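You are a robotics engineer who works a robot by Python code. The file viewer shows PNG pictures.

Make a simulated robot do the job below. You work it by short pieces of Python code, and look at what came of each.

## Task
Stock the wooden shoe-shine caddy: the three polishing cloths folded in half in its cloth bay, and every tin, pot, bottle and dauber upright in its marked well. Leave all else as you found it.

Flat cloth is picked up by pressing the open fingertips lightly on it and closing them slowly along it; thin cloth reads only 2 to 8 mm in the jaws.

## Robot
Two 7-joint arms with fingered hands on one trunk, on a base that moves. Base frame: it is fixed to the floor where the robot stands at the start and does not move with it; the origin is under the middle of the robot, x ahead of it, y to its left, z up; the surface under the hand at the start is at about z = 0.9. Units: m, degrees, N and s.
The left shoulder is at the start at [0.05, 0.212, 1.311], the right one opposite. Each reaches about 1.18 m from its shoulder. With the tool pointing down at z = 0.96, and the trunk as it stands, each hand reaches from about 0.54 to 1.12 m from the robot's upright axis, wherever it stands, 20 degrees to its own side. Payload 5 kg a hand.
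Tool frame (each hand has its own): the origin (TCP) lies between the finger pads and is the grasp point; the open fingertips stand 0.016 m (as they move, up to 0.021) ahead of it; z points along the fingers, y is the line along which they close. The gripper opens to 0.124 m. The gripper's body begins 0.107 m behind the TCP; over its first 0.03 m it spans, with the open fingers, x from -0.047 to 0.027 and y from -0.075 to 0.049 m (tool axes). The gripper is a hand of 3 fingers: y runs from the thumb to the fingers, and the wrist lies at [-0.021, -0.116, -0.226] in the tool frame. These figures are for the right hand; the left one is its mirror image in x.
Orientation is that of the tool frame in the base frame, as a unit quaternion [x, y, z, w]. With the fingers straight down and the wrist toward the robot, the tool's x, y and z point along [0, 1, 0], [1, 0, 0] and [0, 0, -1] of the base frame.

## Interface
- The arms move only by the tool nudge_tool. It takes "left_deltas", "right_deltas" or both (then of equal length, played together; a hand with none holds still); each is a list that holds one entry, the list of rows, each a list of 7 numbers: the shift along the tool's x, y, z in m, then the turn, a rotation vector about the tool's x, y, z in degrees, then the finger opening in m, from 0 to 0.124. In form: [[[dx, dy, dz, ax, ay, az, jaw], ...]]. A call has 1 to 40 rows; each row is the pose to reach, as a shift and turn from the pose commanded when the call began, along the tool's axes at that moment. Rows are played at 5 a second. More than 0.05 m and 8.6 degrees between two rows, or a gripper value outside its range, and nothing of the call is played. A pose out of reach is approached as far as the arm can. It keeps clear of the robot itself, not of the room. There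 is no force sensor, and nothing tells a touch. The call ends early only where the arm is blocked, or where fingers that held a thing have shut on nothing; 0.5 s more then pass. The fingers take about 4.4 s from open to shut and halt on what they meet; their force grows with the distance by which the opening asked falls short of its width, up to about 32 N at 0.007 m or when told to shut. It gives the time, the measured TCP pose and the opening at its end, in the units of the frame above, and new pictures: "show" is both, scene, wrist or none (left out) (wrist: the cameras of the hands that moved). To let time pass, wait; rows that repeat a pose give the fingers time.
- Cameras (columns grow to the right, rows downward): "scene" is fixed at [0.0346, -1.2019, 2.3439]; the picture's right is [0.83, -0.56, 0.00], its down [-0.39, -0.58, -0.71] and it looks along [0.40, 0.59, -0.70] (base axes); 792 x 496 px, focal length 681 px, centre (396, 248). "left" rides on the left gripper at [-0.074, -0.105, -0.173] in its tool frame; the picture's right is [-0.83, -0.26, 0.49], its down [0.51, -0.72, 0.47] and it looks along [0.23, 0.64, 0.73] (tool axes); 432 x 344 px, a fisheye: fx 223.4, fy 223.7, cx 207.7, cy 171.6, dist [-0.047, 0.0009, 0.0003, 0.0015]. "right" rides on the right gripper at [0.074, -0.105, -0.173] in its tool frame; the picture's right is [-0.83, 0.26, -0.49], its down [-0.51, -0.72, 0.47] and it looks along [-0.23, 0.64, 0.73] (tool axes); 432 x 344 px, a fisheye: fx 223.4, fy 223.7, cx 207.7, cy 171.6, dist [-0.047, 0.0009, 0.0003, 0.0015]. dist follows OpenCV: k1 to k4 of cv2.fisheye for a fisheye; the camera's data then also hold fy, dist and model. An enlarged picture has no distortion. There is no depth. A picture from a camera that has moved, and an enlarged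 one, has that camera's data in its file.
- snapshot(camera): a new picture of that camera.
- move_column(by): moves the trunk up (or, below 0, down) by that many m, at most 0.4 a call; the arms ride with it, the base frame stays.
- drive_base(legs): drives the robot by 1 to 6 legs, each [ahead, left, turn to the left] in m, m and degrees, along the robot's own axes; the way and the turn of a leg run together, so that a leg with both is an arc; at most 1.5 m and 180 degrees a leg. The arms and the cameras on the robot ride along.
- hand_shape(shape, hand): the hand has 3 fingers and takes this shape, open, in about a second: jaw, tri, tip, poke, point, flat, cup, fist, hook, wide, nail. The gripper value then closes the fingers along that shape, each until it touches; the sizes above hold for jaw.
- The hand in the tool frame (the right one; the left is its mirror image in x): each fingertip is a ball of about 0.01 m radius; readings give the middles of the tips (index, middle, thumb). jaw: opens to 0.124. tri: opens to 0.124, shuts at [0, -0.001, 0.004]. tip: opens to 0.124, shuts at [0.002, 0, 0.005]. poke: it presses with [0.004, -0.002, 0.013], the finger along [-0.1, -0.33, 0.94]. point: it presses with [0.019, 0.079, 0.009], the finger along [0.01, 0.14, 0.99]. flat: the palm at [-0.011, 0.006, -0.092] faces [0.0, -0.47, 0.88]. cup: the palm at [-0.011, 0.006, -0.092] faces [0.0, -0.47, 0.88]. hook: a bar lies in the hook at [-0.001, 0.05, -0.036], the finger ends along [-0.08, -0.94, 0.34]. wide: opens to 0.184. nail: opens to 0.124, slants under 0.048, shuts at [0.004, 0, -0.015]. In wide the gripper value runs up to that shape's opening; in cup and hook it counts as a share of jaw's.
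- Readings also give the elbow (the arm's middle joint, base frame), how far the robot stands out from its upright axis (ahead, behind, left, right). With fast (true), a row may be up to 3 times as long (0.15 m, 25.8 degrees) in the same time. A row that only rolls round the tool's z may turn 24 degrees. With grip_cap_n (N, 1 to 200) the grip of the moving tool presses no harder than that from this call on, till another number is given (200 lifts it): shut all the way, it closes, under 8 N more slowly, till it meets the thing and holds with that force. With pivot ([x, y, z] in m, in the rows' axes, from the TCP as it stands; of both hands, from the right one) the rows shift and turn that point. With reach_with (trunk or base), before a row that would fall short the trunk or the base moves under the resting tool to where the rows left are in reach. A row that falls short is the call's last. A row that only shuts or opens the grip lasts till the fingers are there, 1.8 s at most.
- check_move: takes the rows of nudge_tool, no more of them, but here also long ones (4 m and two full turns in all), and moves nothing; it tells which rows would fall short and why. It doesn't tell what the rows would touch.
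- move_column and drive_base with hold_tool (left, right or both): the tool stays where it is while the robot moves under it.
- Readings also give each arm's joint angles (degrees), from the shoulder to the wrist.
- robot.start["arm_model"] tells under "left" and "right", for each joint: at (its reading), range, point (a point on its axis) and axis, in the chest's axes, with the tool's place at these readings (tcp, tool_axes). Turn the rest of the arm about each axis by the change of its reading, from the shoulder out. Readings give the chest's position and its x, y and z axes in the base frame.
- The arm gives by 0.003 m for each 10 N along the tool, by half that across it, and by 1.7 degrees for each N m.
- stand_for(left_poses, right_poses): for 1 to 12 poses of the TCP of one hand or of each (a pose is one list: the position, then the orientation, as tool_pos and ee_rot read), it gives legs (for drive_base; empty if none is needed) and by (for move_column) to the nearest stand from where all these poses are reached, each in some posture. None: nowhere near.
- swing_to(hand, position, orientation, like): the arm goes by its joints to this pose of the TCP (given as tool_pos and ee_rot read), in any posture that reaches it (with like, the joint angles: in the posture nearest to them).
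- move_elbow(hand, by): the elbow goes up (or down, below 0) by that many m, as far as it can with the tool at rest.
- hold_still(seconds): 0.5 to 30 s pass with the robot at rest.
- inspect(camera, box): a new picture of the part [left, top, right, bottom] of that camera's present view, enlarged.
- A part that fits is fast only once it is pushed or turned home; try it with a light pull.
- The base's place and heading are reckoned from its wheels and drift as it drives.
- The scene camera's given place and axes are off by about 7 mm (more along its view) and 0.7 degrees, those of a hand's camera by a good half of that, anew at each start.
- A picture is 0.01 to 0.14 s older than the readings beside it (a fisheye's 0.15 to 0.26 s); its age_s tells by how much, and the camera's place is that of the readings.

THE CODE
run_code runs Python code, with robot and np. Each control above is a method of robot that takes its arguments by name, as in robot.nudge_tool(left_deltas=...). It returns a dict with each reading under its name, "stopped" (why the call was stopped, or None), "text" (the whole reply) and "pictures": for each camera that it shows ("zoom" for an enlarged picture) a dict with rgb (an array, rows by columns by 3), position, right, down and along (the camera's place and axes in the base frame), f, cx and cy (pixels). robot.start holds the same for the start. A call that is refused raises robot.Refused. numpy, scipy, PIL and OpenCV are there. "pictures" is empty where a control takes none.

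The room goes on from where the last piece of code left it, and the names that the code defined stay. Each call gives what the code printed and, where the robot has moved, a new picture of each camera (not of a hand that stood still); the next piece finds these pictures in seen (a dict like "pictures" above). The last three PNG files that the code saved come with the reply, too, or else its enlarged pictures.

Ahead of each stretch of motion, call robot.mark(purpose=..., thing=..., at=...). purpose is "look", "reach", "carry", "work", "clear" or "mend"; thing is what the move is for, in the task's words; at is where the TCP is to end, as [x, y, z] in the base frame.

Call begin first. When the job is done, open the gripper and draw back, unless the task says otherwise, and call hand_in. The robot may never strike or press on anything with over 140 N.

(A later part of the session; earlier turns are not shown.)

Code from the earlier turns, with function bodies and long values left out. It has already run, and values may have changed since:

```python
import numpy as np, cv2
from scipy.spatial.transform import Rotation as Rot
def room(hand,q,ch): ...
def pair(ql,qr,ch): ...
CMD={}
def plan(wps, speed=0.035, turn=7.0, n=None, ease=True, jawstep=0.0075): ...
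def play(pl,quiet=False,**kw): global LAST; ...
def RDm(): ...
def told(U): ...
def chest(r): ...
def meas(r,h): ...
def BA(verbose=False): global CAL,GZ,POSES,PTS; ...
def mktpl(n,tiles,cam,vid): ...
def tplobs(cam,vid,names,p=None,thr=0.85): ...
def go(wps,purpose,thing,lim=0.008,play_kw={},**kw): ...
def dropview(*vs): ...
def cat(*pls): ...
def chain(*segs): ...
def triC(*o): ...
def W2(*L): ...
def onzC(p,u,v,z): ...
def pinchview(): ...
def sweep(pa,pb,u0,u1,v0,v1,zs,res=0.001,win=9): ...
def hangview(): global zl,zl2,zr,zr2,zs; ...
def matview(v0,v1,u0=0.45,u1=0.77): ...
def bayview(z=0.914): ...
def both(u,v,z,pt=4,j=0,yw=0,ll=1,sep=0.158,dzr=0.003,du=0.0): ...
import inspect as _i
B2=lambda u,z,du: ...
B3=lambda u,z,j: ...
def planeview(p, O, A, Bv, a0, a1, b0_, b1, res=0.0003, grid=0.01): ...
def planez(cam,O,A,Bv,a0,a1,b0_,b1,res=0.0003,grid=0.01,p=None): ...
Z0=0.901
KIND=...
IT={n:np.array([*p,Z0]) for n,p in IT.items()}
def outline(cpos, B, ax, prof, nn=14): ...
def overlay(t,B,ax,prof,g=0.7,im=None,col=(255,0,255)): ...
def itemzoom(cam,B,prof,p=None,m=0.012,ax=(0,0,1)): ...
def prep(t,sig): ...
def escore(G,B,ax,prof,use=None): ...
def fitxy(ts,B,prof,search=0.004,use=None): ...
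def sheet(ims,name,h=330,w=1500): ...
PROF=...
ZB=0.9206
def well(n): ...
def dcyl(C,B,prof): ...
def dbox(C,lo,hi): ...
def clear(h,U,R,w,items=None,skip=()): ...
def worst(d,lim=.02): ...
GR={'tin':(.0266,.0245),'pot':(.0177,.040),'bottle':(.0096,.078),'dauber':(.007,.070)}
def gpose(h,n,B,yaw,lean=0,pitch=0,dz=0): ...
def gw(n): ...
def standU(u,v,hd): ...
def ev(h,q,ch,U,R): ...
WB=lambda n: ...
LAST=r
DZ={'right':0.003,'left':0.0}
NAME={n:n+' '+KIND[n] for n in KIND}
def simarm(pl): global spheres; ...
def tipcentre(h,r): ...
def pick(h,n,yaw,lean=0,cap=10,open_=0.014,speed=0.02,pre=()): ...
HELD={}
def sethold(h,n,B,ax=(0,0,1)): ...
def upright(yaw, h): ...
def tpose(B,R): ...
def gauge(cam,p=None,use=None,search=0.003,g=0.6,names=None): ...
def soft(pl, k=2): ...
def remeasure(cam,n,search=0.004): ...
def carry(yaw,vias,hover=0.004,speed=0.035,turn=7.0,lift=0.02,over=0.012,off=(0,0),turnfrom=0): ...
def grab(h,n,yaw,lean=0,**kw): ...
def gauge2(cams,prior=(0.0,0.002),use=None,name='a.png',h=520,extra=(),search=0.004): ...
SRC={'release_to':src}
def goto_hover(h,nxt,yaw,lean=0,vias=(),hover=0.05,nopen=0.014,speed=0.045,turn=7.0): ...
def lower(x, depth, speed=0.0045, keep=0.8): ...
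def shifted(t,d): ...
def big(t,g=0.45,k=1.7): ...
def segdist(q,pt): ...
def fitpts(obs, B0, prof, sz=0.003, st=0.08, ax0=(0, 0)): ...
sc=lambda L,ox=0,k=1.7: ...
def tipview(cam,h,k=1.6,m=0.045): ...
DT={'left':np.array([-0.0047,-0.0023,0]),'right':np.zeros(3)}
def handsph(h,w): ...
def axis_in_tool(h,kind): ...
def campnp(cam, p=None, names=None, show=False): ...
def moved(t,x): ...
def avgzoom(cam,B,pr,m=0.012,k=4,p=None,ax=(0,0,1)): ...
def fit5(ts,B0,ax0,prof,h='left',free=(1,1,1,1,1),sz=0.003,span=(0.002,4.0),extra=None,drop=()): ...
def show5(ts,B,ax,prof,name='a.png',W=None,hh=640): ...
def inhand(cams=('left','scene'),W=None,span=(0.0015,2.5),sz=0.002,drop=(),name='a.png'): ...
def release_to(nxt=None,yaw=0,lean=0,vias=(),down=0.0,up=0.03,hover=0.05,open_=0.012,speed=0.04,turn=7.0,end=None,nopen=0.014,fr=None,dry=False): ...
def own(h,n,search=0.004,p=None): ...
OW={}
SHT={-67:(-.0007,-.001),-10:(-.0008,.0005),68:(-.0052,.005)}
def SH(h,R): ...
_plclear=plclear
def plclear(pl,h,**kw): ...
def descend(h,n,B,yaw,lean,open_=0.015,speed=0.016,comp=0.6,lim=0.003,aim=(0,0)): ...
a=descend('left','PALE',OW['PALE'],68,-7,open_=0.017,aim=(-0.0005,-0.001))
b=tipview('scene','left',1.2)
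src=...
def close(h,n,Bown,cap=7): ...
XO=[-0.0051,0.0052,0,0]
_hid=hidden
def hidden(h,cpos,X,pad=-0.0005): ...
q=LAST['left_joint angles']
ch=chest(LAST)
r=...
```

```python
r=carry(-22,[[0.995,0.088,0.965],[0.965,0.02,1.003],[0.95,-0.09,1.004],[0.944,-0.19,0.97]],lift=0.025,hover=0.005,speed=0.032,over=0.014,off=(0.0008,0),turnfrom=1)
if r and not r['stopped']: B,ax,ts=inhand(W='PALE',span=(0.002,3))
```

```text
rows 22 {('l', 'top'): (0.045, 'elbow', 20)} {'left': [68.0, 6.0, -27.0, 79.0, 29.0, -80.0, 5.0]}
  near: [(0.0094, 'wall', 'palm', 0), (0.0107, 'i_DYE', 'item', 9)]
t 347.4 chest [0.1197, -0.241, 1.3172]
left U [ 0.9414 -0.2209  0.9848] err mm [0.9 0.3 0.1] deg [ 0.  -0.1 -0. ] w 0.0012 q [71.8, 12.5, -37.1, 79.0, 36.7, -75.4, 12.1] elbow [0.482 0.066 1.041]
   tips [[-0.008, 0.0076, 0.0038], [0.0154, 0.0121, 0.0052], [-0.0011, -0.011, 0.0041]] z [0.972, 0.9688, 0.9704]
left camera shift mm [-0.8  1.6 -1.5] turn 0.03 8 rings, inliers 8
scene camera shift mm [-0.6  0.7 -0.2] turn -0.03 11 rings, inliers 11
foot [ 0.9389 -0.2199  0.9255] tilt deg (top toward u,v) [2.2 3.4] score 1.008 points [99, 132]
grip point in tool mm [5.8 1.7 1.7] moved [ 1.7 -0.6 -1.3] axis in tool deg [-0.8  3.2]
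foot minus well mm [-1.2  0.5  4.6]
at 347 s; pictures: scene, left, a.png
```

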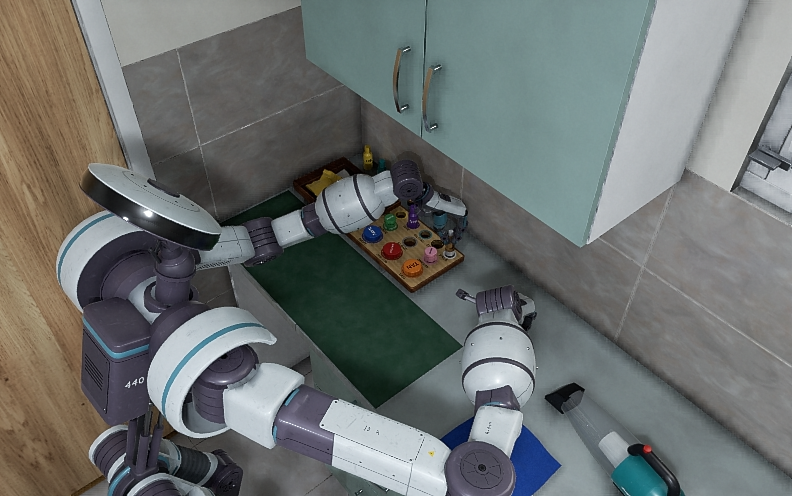

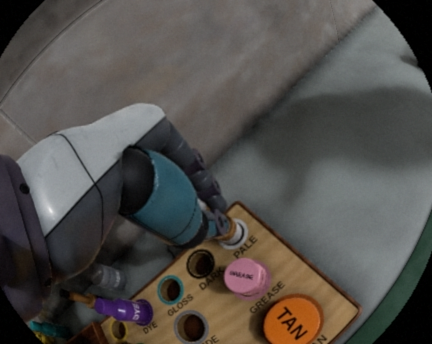

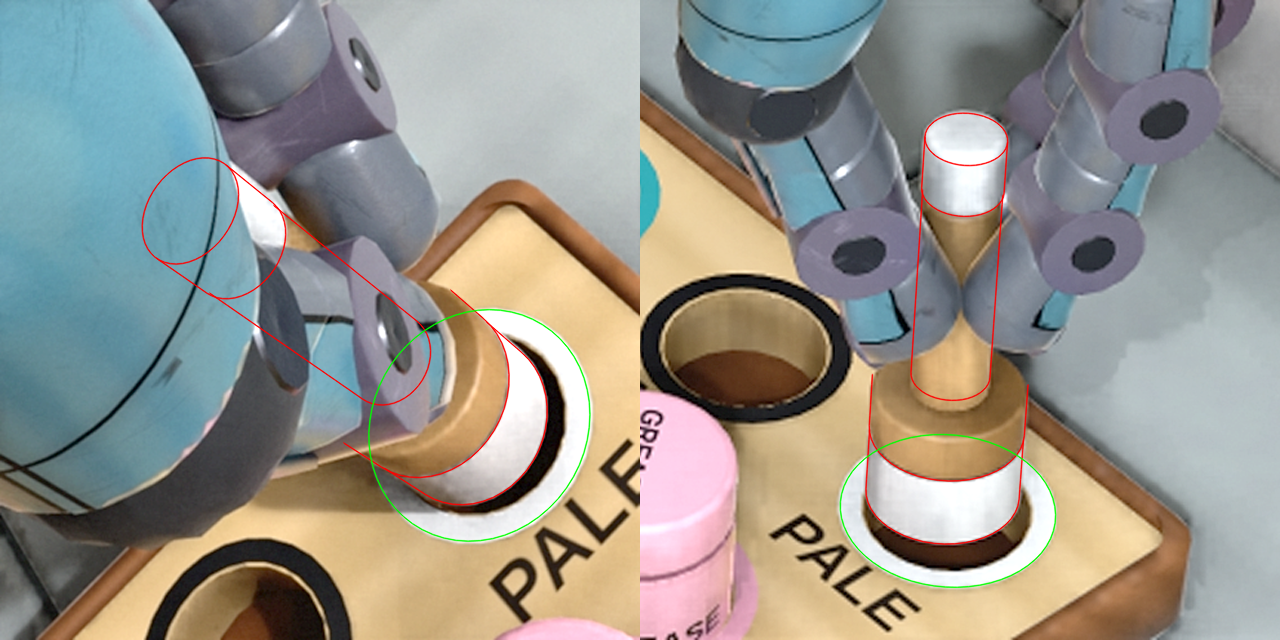

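```python
def lower2(depth,keep=0.6,step=0.0045,bias=(0,0)):
    h,n=HELD['h'],HELD['n']; P,R=meas(LAST,h); Pc,Rc,_=CMD[h]; x=HELD['x'][:3]
    a=R@HELD['a']; v=np.cross(a,[0,0,1]); s=np.linalg.norm(v); ang=np.arctan2(s,a[2]); Rn=Rot.from_rotvec(v/max(s,1e-9)*ang).as_matrix()@Rc if ang>np.radians(1.0) else Rc
    Bm=P+R@HELD['b']; lag=Bm-(Pc+Rc@HELD['b']); z0=Bm[2]+x[2]-ZB
    W=np.array([*(well(n)[:2]-x[:2]-keep*lag[:2]+bias),0]); foot=lambda d: W+[0,0,ZB-d-x[2]]-Rn@HELD['b']
    ds=[-max(0.002,z0-0.0012)]+([-0.0015] if ang>np.radians(2.5) else []); m=int(np.ceil((depth-ds[-1])/step)); ds+=list(np.linspace(ds[-1],depth,m+1)[1:])
    pl=soft({h:[(foot(d),Rn,0.0) for d in ds]},1); plclear(pl,h,held=n)
    robot.mark(purpose='carry',thing=NAME[n],at=told(pl[h][-1][0])); return play(pl)
r=lower2(0.008)
B,ax,ts=inhand(W='PALE',drop=(2,))
```

```text
near: []
t 348.8 chest [0.1198, -0.2409, 1.3171]
left U [ 0.9403 -0.2248  0.972 ] err mm [0.4 0.2 0.1] deg [-0.1  0.1  0. ] w 0.0019 q [71.1, 12.5, -39.1, 80.1, 33.0, -74.6, 12.6] elbow [0.478 0.065 1.036]
   tips [[-0.008, 0.0076, 0.0038], [0.0159, 0.0133, 0.0046], [-0.0011, -0.011, 0.0041]] z [0.9588, 0.9578, 0.9573]
left camera shift mm [ 0.1  1.  -0.5] turn 0.01 8 rings, inliers 8
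scene camera shift mm [-0.8  0.5 -0. ] turn -0.03 11 rings, inliers 11
foot [ 0.9401 -0.2208  0.9143] tilt deg (top toward u,v) [ 0.3 -0.6] score 0.924 points [72, 129]
grip point in tool mm [5.3 1.3 1.1] moved [-0.6 -0.4 -0.6] axis in tool deg [-1.5  3.6]
foot minus well mm [-0.1 -0.3 -6.6]
at 349 s; pictures: scene, left, a.png
```

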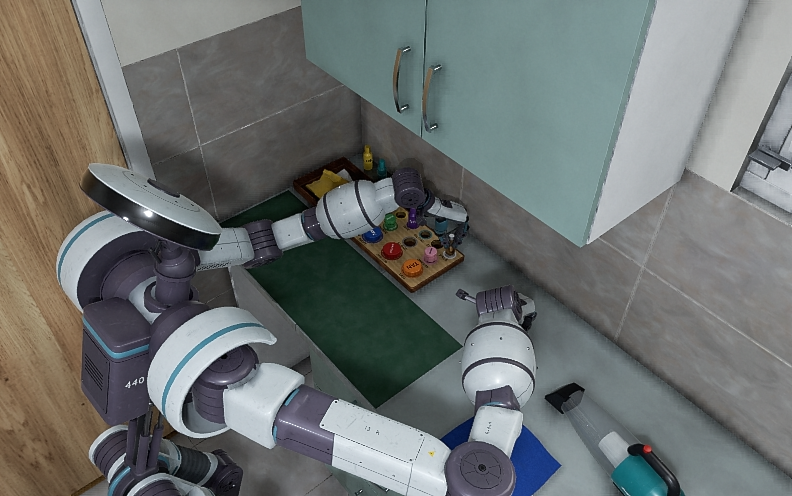

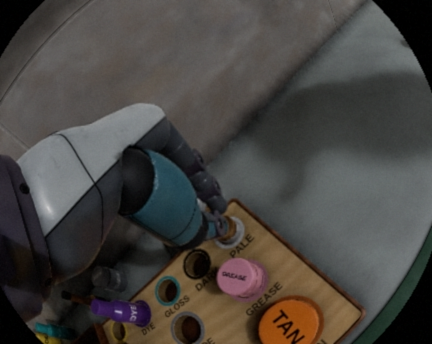

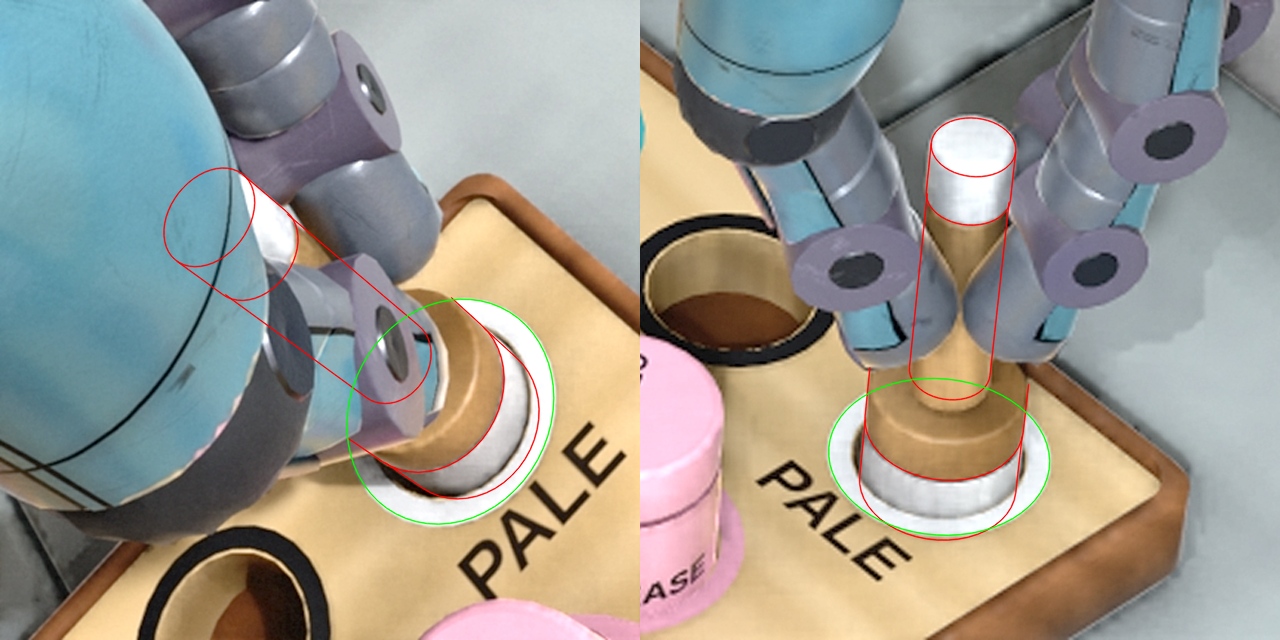

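```python
src=_i.getsource(release_to).replace("wn=gw(nxt)+nopen","wn=gw(nxt)+nopen; Un=Un-SH(h,Rn)"); SRC['release_to']=src; exec(src)
r=release_to('DARK',68,-6.5,vias=[[0.955,-0.12,1.03],[0.99,-0.005,1.028]],fr=[0.4,0.85],down=0.0075,up=0.055,hover=0.05,open_=0.017,nopen=0.017,speed=0.035)
if r:
    B,t=own('left','DARK') if False else (None,None)
    IT0=IT['DARK'].copy(); pr=PROF['dauber']; t=avgzoom('left',OW['DARK'],pr); B,_=fit5([t],OW['DARK'],(0,0,1),pr,free=(1,1,0,0,0),span=(0.0015,1)); print(B-OW['DARK']); OW['DARK']=B
    t['rgb']=big(t,k=1); _,b=remeasure('scene','PALE'); sheet([overlay(t,B,(0,0,1),pr,1,col=(255,0,0)),b],'a.png',h=480)
```

```text
rows 21 {} {'left': [80.0, 9.0, -29.0, 58.0, -5.0, -98.0, 77.0]}
  near: [(0.0111, 'GREASE', 'ttip', 2)]
  near: [(0.0088, 'wall', 'pip', 17)]
opened 0.024 err [ 1.  -0.1  0.2]
t 355.2 chest [0.1199, -0.241, 1.3165]
left U [1.0213 0.0356 1.0107] err mm [ 0.6  0.2 -0.5] deg [-0.1  0.3  0.2] w 0.0233 q [80.6, 9.2, -28.6, 57.7, -5.1, -98.4, 76.8] elbow [0.524 0.046 1.104]
   tips [[-0.0084, 0.0215, 0.0048], [0.0162, 0.0223, 0.005], [0.0, -0.0231, 0.0041]] z [0.9968, 0.9939, 0.9967]
foot [1.02   0.0341 0.901 ] tilt deg (top toward u,v) [0. 0.] score 0.856 points [118]
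[-0.0003873   0.00004588  0.        ]
scene PALE [ 0.9409 -0.2192  0.9056] [0.8 1.3 0. ] 0.91
at 355 s; pictures: scene, left, a.png
```

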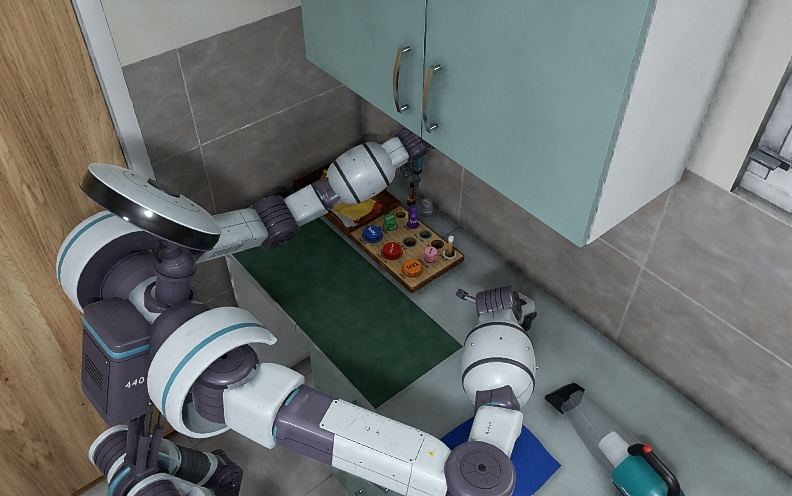

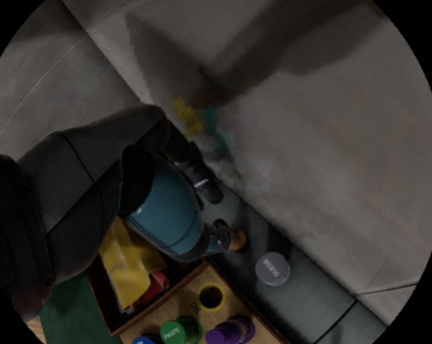

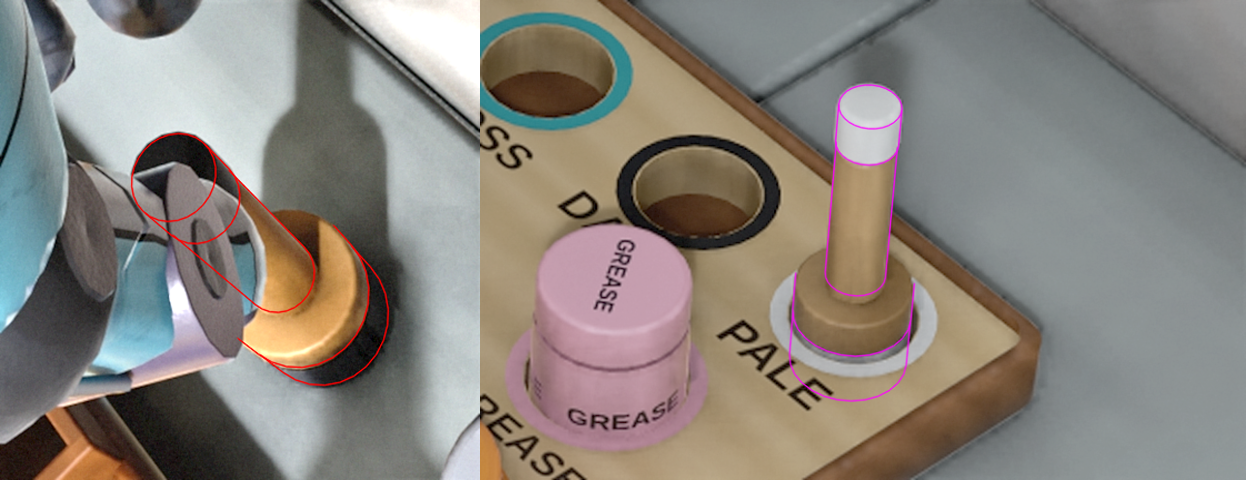

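```python
a=descend('left','DARK',OW['DARK'],68,-6.5,open_=0.017,aim=(-0.0012,0.0008))
if a is not None:
    r=close('left','DARK',OW['DARK'],cap=6)
    XO=[*(IT['DARK']-OW['DARK']+[-0.0003,0.0003,0]),0]; HELD['x']=np.array(XO)
    B,ax,ts=inhand(xown=XO,span=(0.002,3))
```

```text
rows 7 {} {'left': [77.0, 9.0, -29.0, 57.0, -6.0, -95.0, 79.0]}
  near: [(0.011, 'wall', 'pip', 0)]
t 356.7 chest [0.1198, -0.2411, 1.3166]
left U [1.0188 0.0354 0.9611] err mm [0.6 0.4 0.1] deg [-0.2  0.2  0.1] w 0.0233 q [77.6, 8.9, -28.6, 56.6, -6.0, -94.9, 78.4] elbow [0.512 0.043 1.082]
   tips [[-0.0084, 0.0215, 0.0048], [0.0162, 0.0223, 0.005], [0.0, -0.0231, 0.0041]] z [0.9472, 0.9442, 0.9471]
foot [1.0199 0.0346 0.901 ] tilt deg (top toward u,v) [0. 0.] score 0.733 points [110]
item vs before [-0.1  0.5  0. ] off the aim in tool axes, mm [-0.8  0.9  0. ]
t 358.6 chest [0.1198, -0.241, 1.3165]
left U [1.0189 0.0354 0.9612] err mm [0.7 0.4 0.2] deg [-0.2  0.2  0.1] w 0.0036 q [77.6, 8.9, -28.6, 56.6, -6.0, -94.9, 78.4] elbow [0.512 0.043 1.082]
   tips [[-0.0094, 0.0071, 0.0048], [0.0152, 0.0133, 0.0051], [0.0002, -0.0135, 0.003]] z [0.9474, 0.9444, 0.9483]
tips centre (array([0.0051, 0.0013]), 0.0056)
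scene camera shift mm [-0.9  1.  -0.3] turn -0.05 11 rings, inliers 11
foot [1.0166 0.0372 0.9011] tilt deg (top toward u,v) [-4.1  4. ] score 0.719 points [100, 119]
grip point in tool mm [5.  2.2 4.2] moved [ 3.   0.7 -0.2] axis in tool deg [-1.1  1.9]
at 359 s; pictures: scene, left, a.png
```

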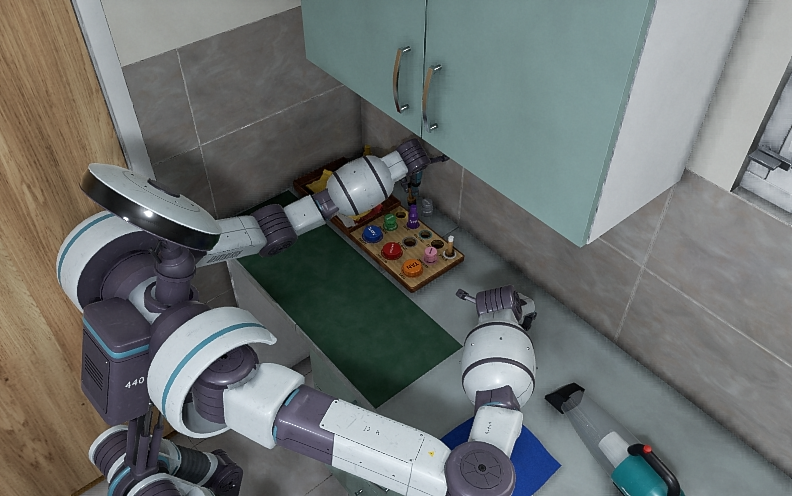

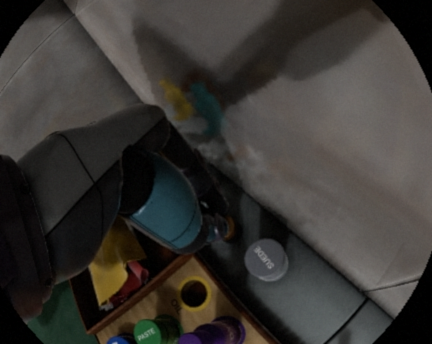

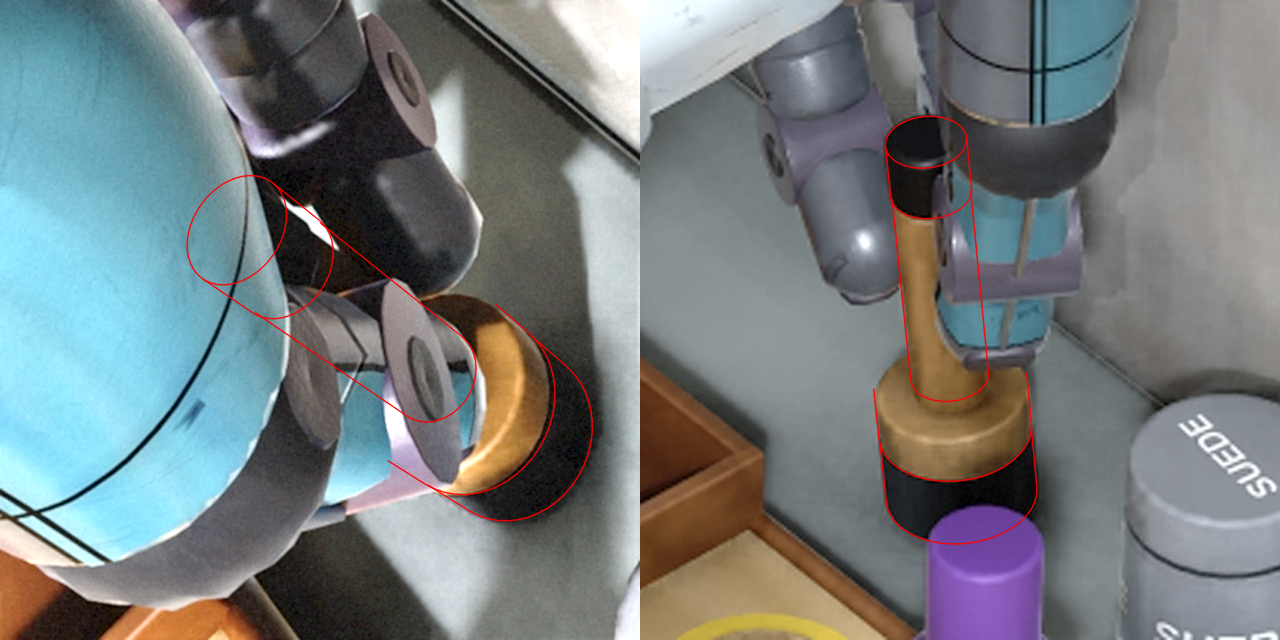

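```python
r=carry(-20,[[0.995,0.028,0.97],[0.97,-0.03,1.004],[0.95,-0.10,1.003],[0.943,-0.15,0.975]],lift=0.025,hover=0.005,speed=0.03,over=0.016,off=(0,-0.001),turnfrom=1)
if r and not r['stopped']: B,ax,ts=inhand(W='DARK',span=(0.002,3))
```

```text
rows 22 {('l', 'lim'): (10.2, 'j6', 4)} {'left': [71.0, 15.0, -35.0, 82.0, 34.0, -78.0, 11.0]}
  near: [(0.0103, 'i_DYE', 'item', 11), (0.0118, 'wall', 'palm', 0)]
t 363.0 chest [0.1198, -0.2411, 1.3168]
left U [ 0.9407 -0.1698  0.9863] err mm [ 1.3 -0.4  0.5] deg [ 0.  -0.   0.1] w 0.0031 q [70.8, 15.2, -35.4, 81.4, 34.1, -77.7, 11.0] elbow [0.472 0.088 1.038]
   tips [[-0.0079, 0.0065, 0.0041], [0.0162, 0.012, 0.0051], [-0.0005, -0.0119, 0.0031]] z [0.9726, 0.9713, 0.9728]
left camera shift mm [-1.1  1.5 -0.9] turn 0.05 8 rings, inliers 8
scene camera shift mm [-1.   1.  -0.3] turn -0.05 11 rings, inliers 11
foot [ 0.9372 -0.1637  0.9283] tilt deg (top toward u,v) [ 1.8 -0.8] score 0.852 points [99, 145]
grip point in tool mm [6.4 0.3 1. ] moved [ 1.4 -1.9 -3.2] axis in tool deg [-1.2  3.9]
foot minus well mm [-2.8  2.9  7.5]
at 363 s; pictures: scene, left, a.png
```

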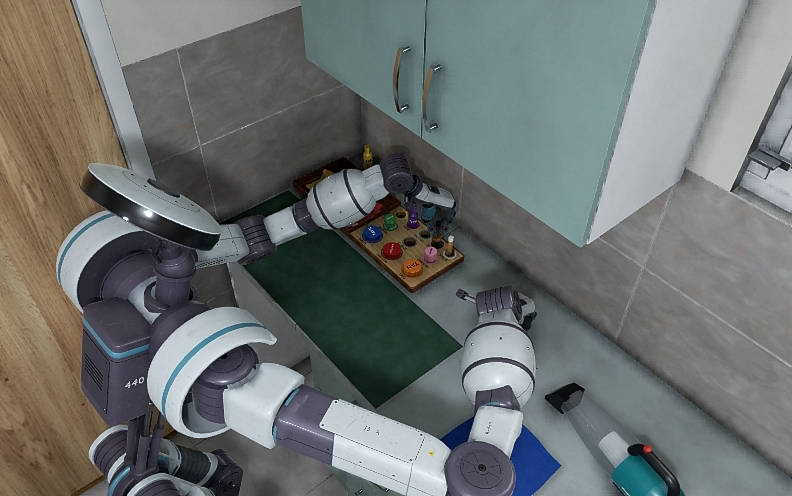

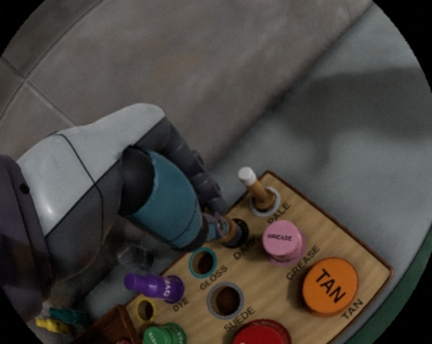

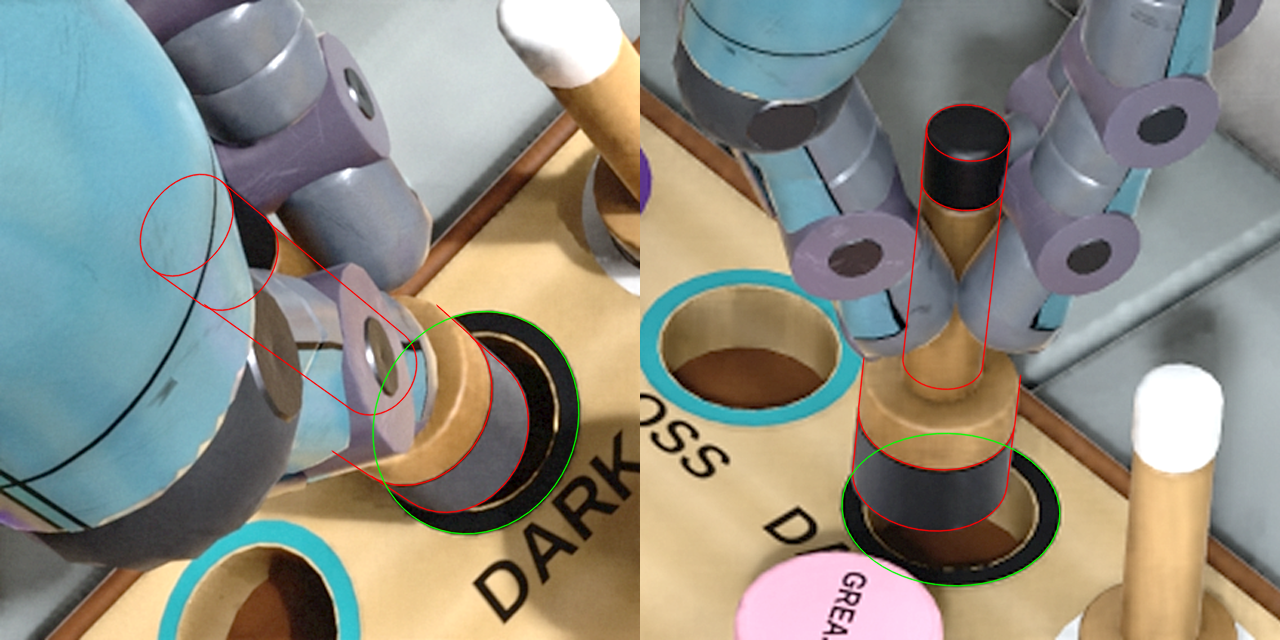

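```python
src=_i.getsource(lower2).replace("([-0.0015] if ang>np.radians(2.5) else [])","([-0.002] if z0>0.0055 or ang>np.radians(2.5) else [])"); exec(src)
r=lower2(0.008)
B,ax,ts=inhand(W='DARK',drop=(2,))
```

```text
near: []
t 364.4 chest [0.1198, -0.2411, 1.3168]
left U [ 0.9421 -0.172   0.971 ] err mm [ 1.1 -0.2  0.3] deg [-0.1  0.1  0.1] w 0.0036 q [69.0, 15.4, -35.3, 81.9, 33.2, -74.6, 10.9] elbow [0.463 0.089 1.026]
   tips [[-0.0079, 0.0065, 0.0041], [0.0162, 0.012, 0.0051], [0.0009, -0.0131, 0.0025]] z [0.9575, 0.9563, 0.9576]
left camera shift mm [-1.1  1.4 -0.6] turn 0.03 8 rings, inliers 8
scene camera shift mm [-1.   0.9 -0.2] turn -0.05 10 rings, inliers 10
foot [ 0.9398 -0.1669  0.9131] tilt deg (top toward u,v) [0.7 0.6] score 0.922 points [63, 133]
grip point in tool mm [6.9 0.3 1.1] moved [ 0.5 -0.1  0.2] axis in tool deg [-0.5  4.2]
foot minus well mm [-0.3 -0.2 -7.8]
at 364 s; pictures: scene, left, a.png
```

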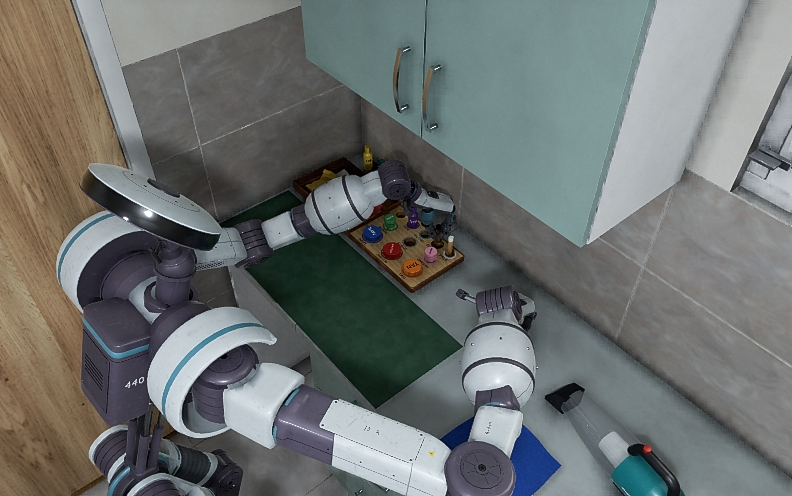

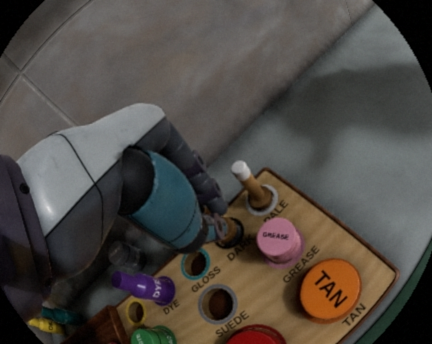

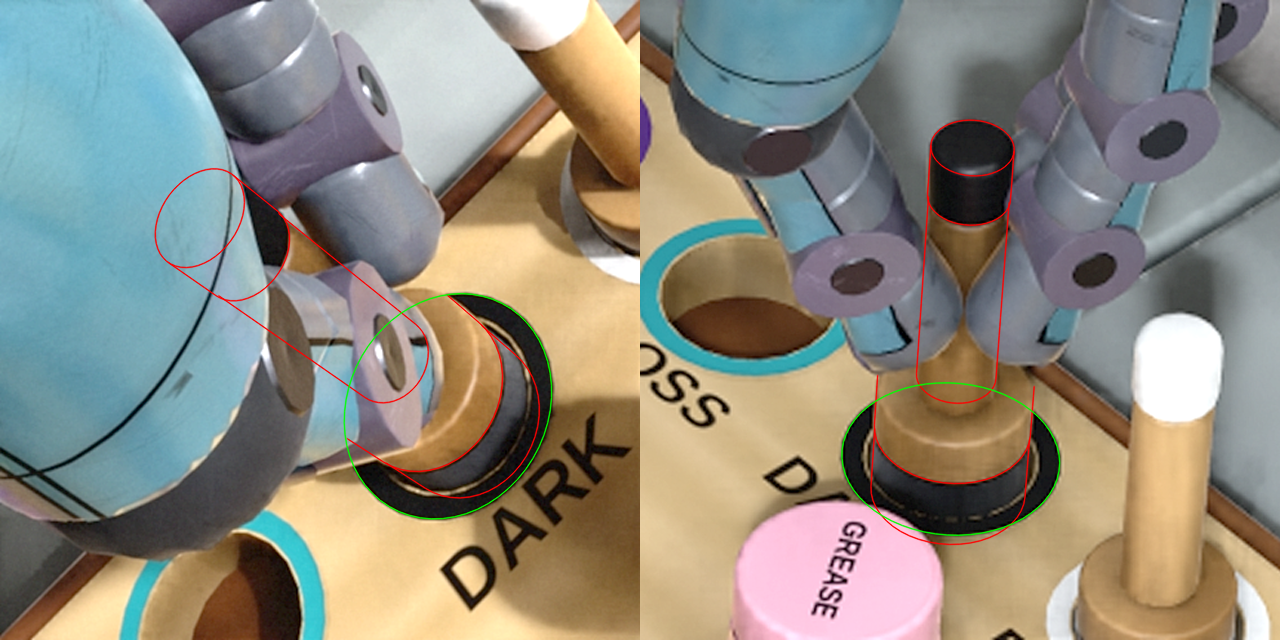

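```python
IT['GLOSS']=np.array([1.0123,0.1835,Z0])
B,_=remeasure('scene','OIL'); IT['OIL']=B+[-0.0005,0.0005,0]
r=release_to('GLOSS',69,-6,vias=[[0.945,-0.05,1.035],[0.975,0.11,1.035]],fr=[0.3,0.8],down=0.0068,up=0.058,hover=0.062,open_=0.017,nopen=0.015,speed=0.04)
def ownat(n,search=0.003):
    P,R=meas(LAST,'left'); pr=PROF[KIND[n]]; B0=IT[n]-SH('left',R); t=avgzoom('left',B0,pr); B,_=fit5([t],B0,(0,0,1),pr,free=(1,1,0,0,0),span=(search/2,1)); print(n,'own minus map mm',((B-IT[n])*1000).round(1)); OW[n]=B
    t['rgb']=big(t,k=1); return overlay(t,B,(0,0,1),pr,1,col=(255,0,0))
if r:
    a=ownat('GLOSS'); _,b=remeasure('scene','DARK'); sheet([a,b],'a.png',h=480)
```

```text
scene OIL [1.0238 0.2756 0.901 ] [0.8 0.6 0. ] 0.88
  rows 21 {} {'left': [81.0, 17.0, -24.0, 55.0, -3.0, -93.0, 70.0]}
  near: []
  near: [(0.0111, 'wall', 'pip', 17)]
opened 0.0214 err [ 1.1 -0.2 -0.2]
t 370.8 chest [0.1196, -0.2411, 1.3174]
left U [1.0176 0.1809 1.0157] err mm [ 0.4 -0.2 -0.4] deg [0.1 0.3 0. ] w 0.0379 q [81.1, 17.1, -24.2, 54.7, -2.6, -92.9, 69.7] elbow [0.51  0.112 1.117]
   tips [[-0.0079, 0.0291, 0.0046], [0.0147, 0.0292, 0.0053], [-0.0009, -0.0298, 0.0032]] z [1.0019, 0.9989, 1.0026]
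foot [1.0165 0.1809 0.901 ] tilt deg (top toward u,v) [0. 0.] score 0.878 points [104]
GLOSS own minus map mm [ 4.2 -2.6  0. ]
scene DARK [ 0.9418 -0.1658  0.9056] [1.7 0.8 0. ] 0.96
at 371 s; pictures: scene, left, a.png
```

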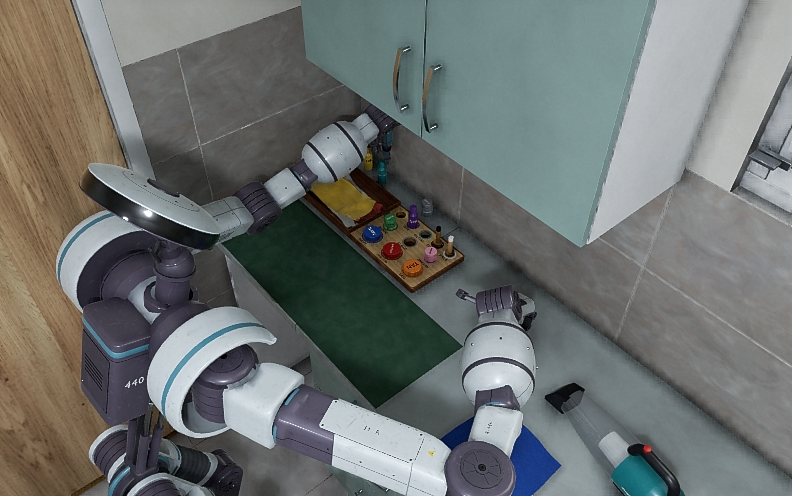

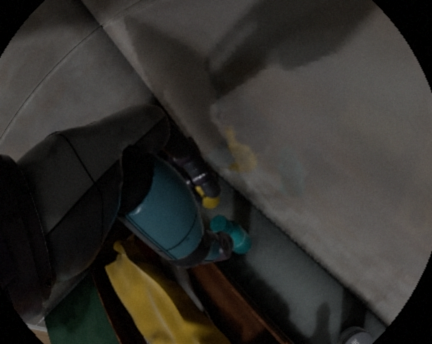

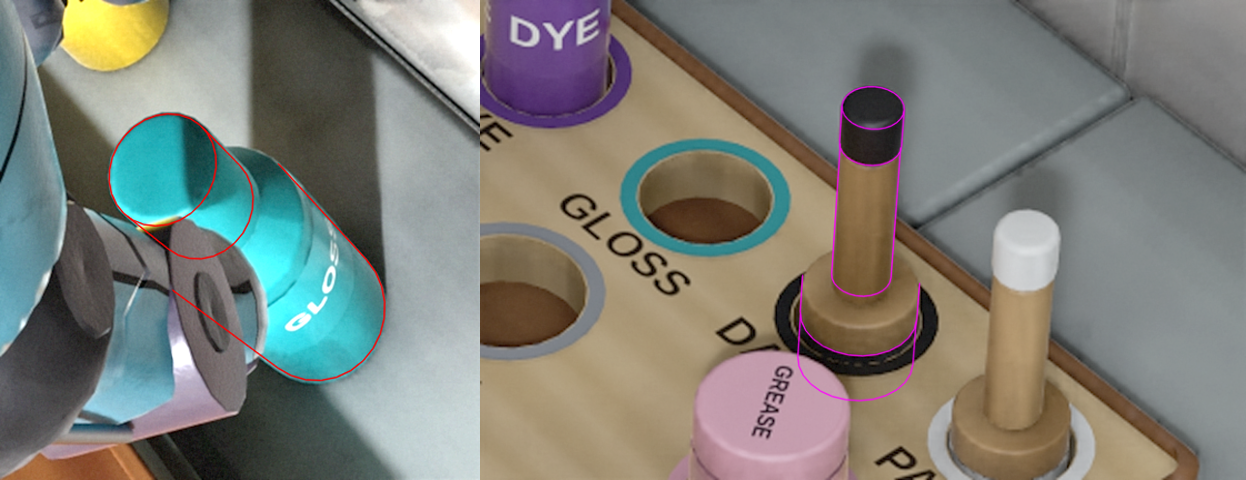

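```python
a=descend('left','GLOSS',OW['GLOSS'],69,-6,open_=0.015,aim=(-0.0016,-0.0006))
if a is not None:
    r=close('left','GLOSS',OW['GLOSS'],cap=7)
    XO=[*(IT['GLOSS']-OW['GLOSS']),0]; XO[2]=-0.0015; HELD['x']=np.array(XO)
    B,ax,ts=inhand(xown=XO,span=(0.002,3))
```

```text
rows 8 {} {'left': [77.0, 17.0, -24.0, 53.0, -3.0, -88.0, 72.0]}
  near: [(0.0131, 'wall', 'pip', 0)]
t 372.6 chest [0.1194, -0.2409, 1.3174]
left U [1.0149 0.1845 0.9534] err mm [ 0.3 -0.2 -0.5] deg [0.1 0.3 0. ] w 0.0379 q [77.6, 16.7, -23.9, 52.9, -3.6, -88.2, 71.5] elbow [0.498 0.109 1.092]
   tips [[-0.0079, 0.0291, 0.0046], [0.0147, 0.0292, 0.0053], [-0.0009, -0.0298, 0.0032]] z [0.9396, 0.9366, 0.9403]
foot [1.0172 0.1801 0.901 ] tilt deg (top toward u,v) [0. 0.] score 0.787 points [86]
item vs before [ 0.6 -0.7  0. ] off the aim in tool axes, mm [-2.5 -1.  -0.5]
t 374.1 chest [0.1195, -0.2409, 1.3174]
left U [1.015  0.1844 0.9538] err mm [ 0.4 -0.3 -0.1] deg [0.1 0.3 0. ] w 0.0214 q [77.6, 16.7, -23.9, 52.9, -3.6, -88.2, 71.5] elbow [0.498 0.109 1.092]
   tips [[-0.0081, 0.0194, 0.005], [0.0161, 0.0159, 0.0034], [0.0002, -0.0238, 0.0041]] z [0.9396, 0.9388, 0.9397]
tips centre (array([ 0.0013, -0.0012]), 0.0126)
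scene camera shift mm [-0.9  0.9 -0.3] turn -0.05 11 rings, inliers 11
foot [1.012  0.1837 0.897 ] tilt deg (top toward u,v) [0.7 1. ] score 0.74 points [77, 73]
grip point in tool mm [1.  0.6 6.6] moved [0.3 1.1 2.5] axis in tool deg [-6.   1.1]
at 374 s; pictures: scene, left, a.png
```

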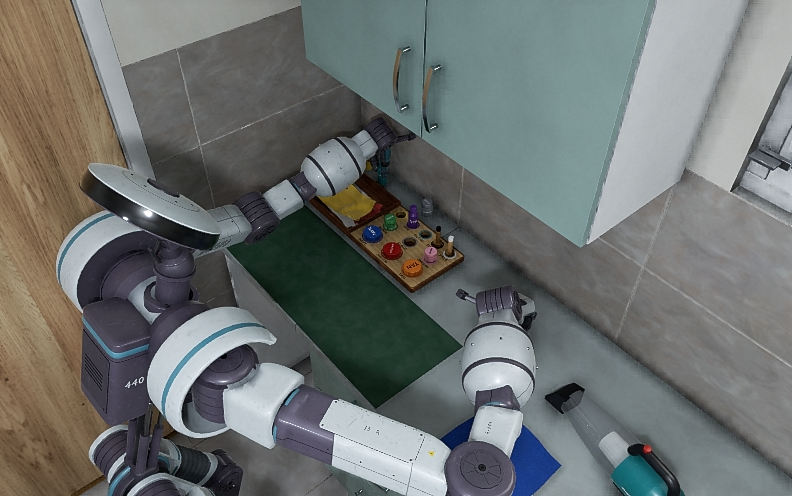

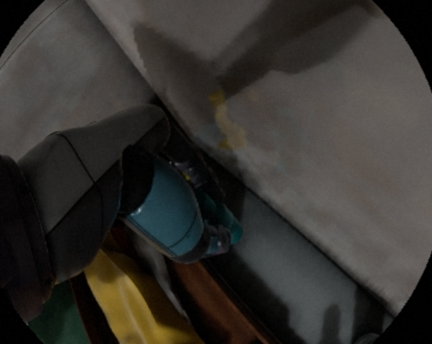

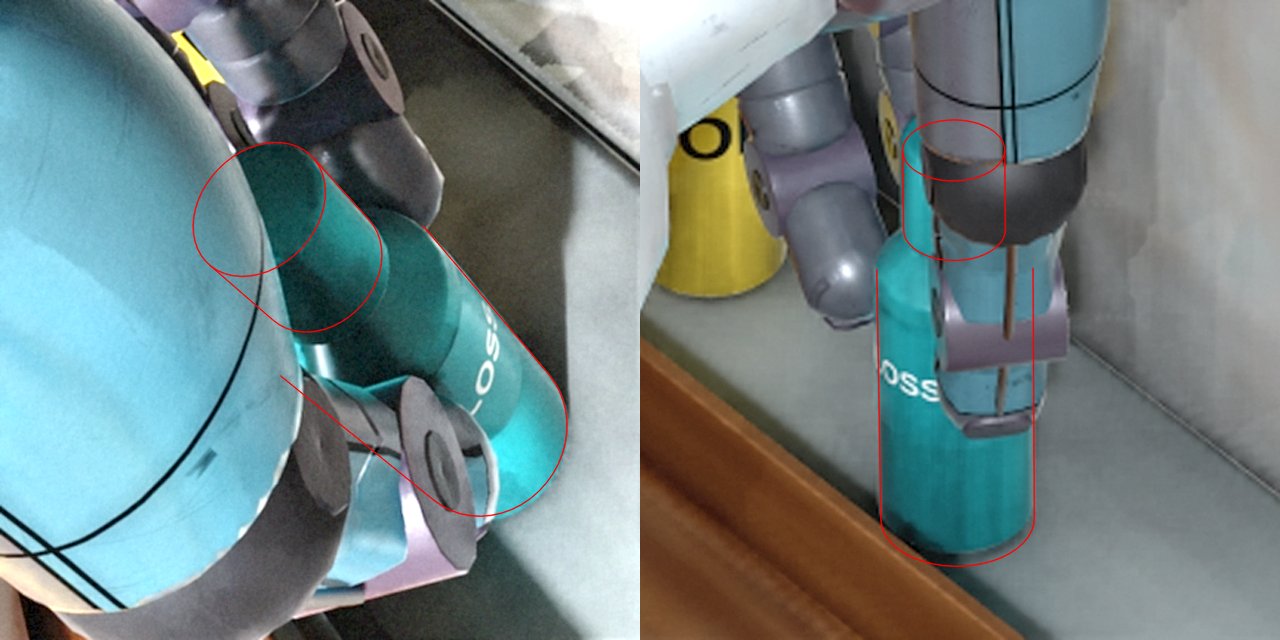

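```python
sethold('left','GLOSS',[1.0170,0.1806,0.9025]); print(HELD)
items={k:v.copy() for k,v in IT.items()}
for y in (-45,-35,-25,-15,-5): print(y,worst(clear('left',*gpose('left','GLOSS',WB('GLOSS'),y),gw('GLOSS')+.012,items,['GLOSS'])))
r=carry(-20,[[0.998,0.165,0.962],[0.968,0.05,1.004],[0.947,-0.07,1.007]],lift=0.025,hover=0.005,speed=0.032,over=0.058,off=(0.0003,-0.001),turnfrom=1)
if r and not r['stopped']: B,ax,ts=inhand(W='GLOSS',span=(0.002,3))
```

```text
{'h': 'left', 'n': 'GLOSS', 'b': array([ 0.00188211, -0.00280747,  0.05136886]), 'a': array([-0.09889439, -0.00112062, -0.9950973 ])}
-45 [(0.0076, 'DARK', 'dip'), (0.0166, 'DYE', 'tip_ip')]
-35 [(0.0142, 'DARK', 'dip')]
-25 []
-15 []
-5 []
  rows 24 {} {'left': [69.0, 17.0, -29.0, 78.0, 39.0, -79.0, 4.0]}
  near: [(0.0094, 'i_DYE', 'item', 16), (0.0149, 'wall', 'cam', 0)]
t 379.1 chest [0.1198, -0.2411, 1.3168]
left U [ 0.9454 -0.112   0.9771] err mm [ 1.2 -0.1  0.2] deg [-0.1 -0.1  0.2] w 0.0211 q [69.4, 16.8, -28.8, 78.1, 39.2, -78.4, 4.8] elbow [0.463 0.104 1.033]
   tips [[-0.0082, 0.0188, 0.0054], [0.0152, 0.0161, 0.0047], [-0.0001, -0.0258, 0.0032]] z [0.9626, 0.9609, 0.9639]
left camera shift mm [-1.1  0.9  0.3] turn 0.03 10 rings, inliers 9
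scene camera shift mm [-1.3  0.7  0.1] turn -0.05 11 rings, inliers 11
foot [ 0.9359 -0.1125  0.924 ] tilt deg (top toward u,v) [2.6 1.3] score 0.95 points [78, 120]
grip point in tool mm [ 1.1 -3.4  4.7] moved [ 1.1 -2.8  2.1] axis in tool deg [-3.6  2.1]
foot minus well mm [-4.2  0.4  3.2]
at 379 s; pictures: scene, left, a.png
```

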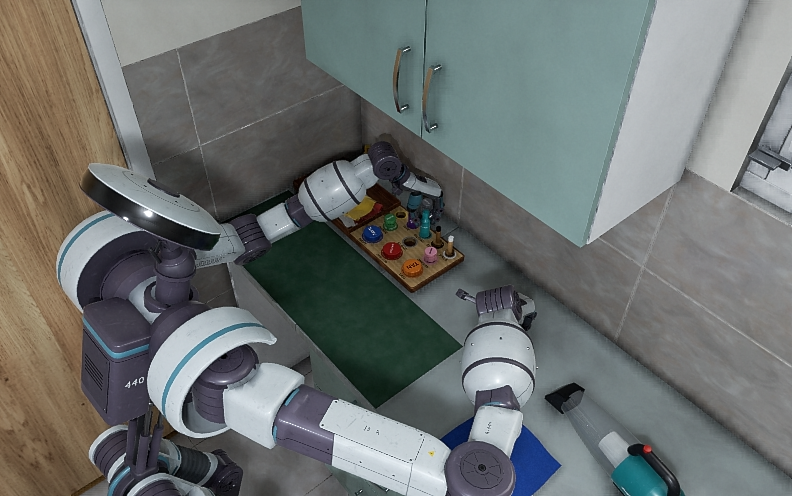

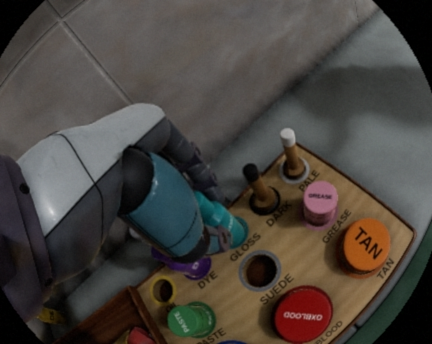

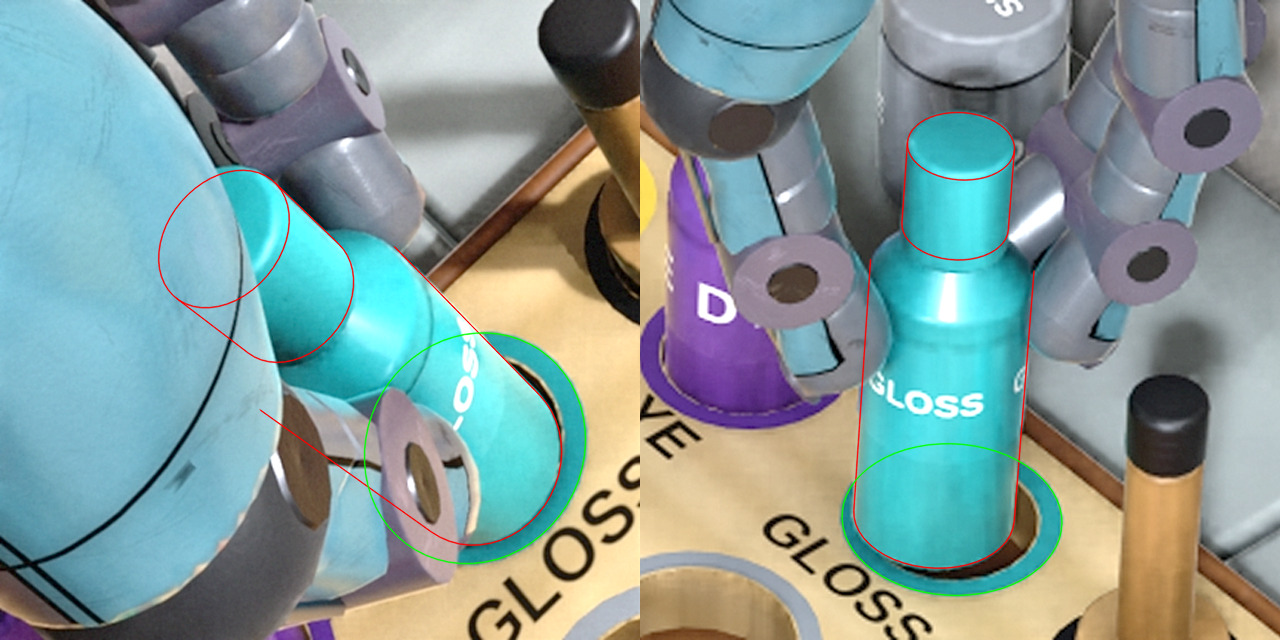

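```python
src=_i.getsource(lower2) if False else src.replace("-max(0.002,z0-0.0012)","-max(0.003,z0-0.0012)"); exec(src)
r=lower2(0.008)
B,ax,ts=inhand(W='GLOSS',drop=(2,))
```

```text
near: []
t 380.5 chest [0.12, -0.2411, 1.3168]
left U [ 0.9473 -0.1137  0.9661] err mm [ 0.9 -0.1  0.1] deg [-0.1  0.1  0.2] w 0.0211 q [68.4, 17.4, -30.2, 79.2, 37.6, -75.7, 5.1] elbow [0.456 0.108 1.027]
   tips [[-0.0082, 0.0188, 0.0054], [0.0152, 0.0161, 0.0047], [-0.0001, -0.0258, 0.0032]] z [0.9519, 0.951, 0.9521]
left camera shift mm [-1.2  1.  -1.1] turn 0.04 10 rings, inliers 10
scene camera shift mm [-1.4  0.9  0.1] turn -0.06 11 rings, inliers 11
foot [ 0.9403 -0.1128  0.9117] tilt deg (top toward u,v) [0.8 0.2] score 0.959 points [63, 106]
grip point in tool mm [ 1.7 -2.7  4.2] moved [ 0.6  0.7 -0.5] axis in tool deg [-3.2  2.6]
foot minus well mm [ 0.2  0.2 -9.1]
at 381 s; pictures: scene, left, a.png
```

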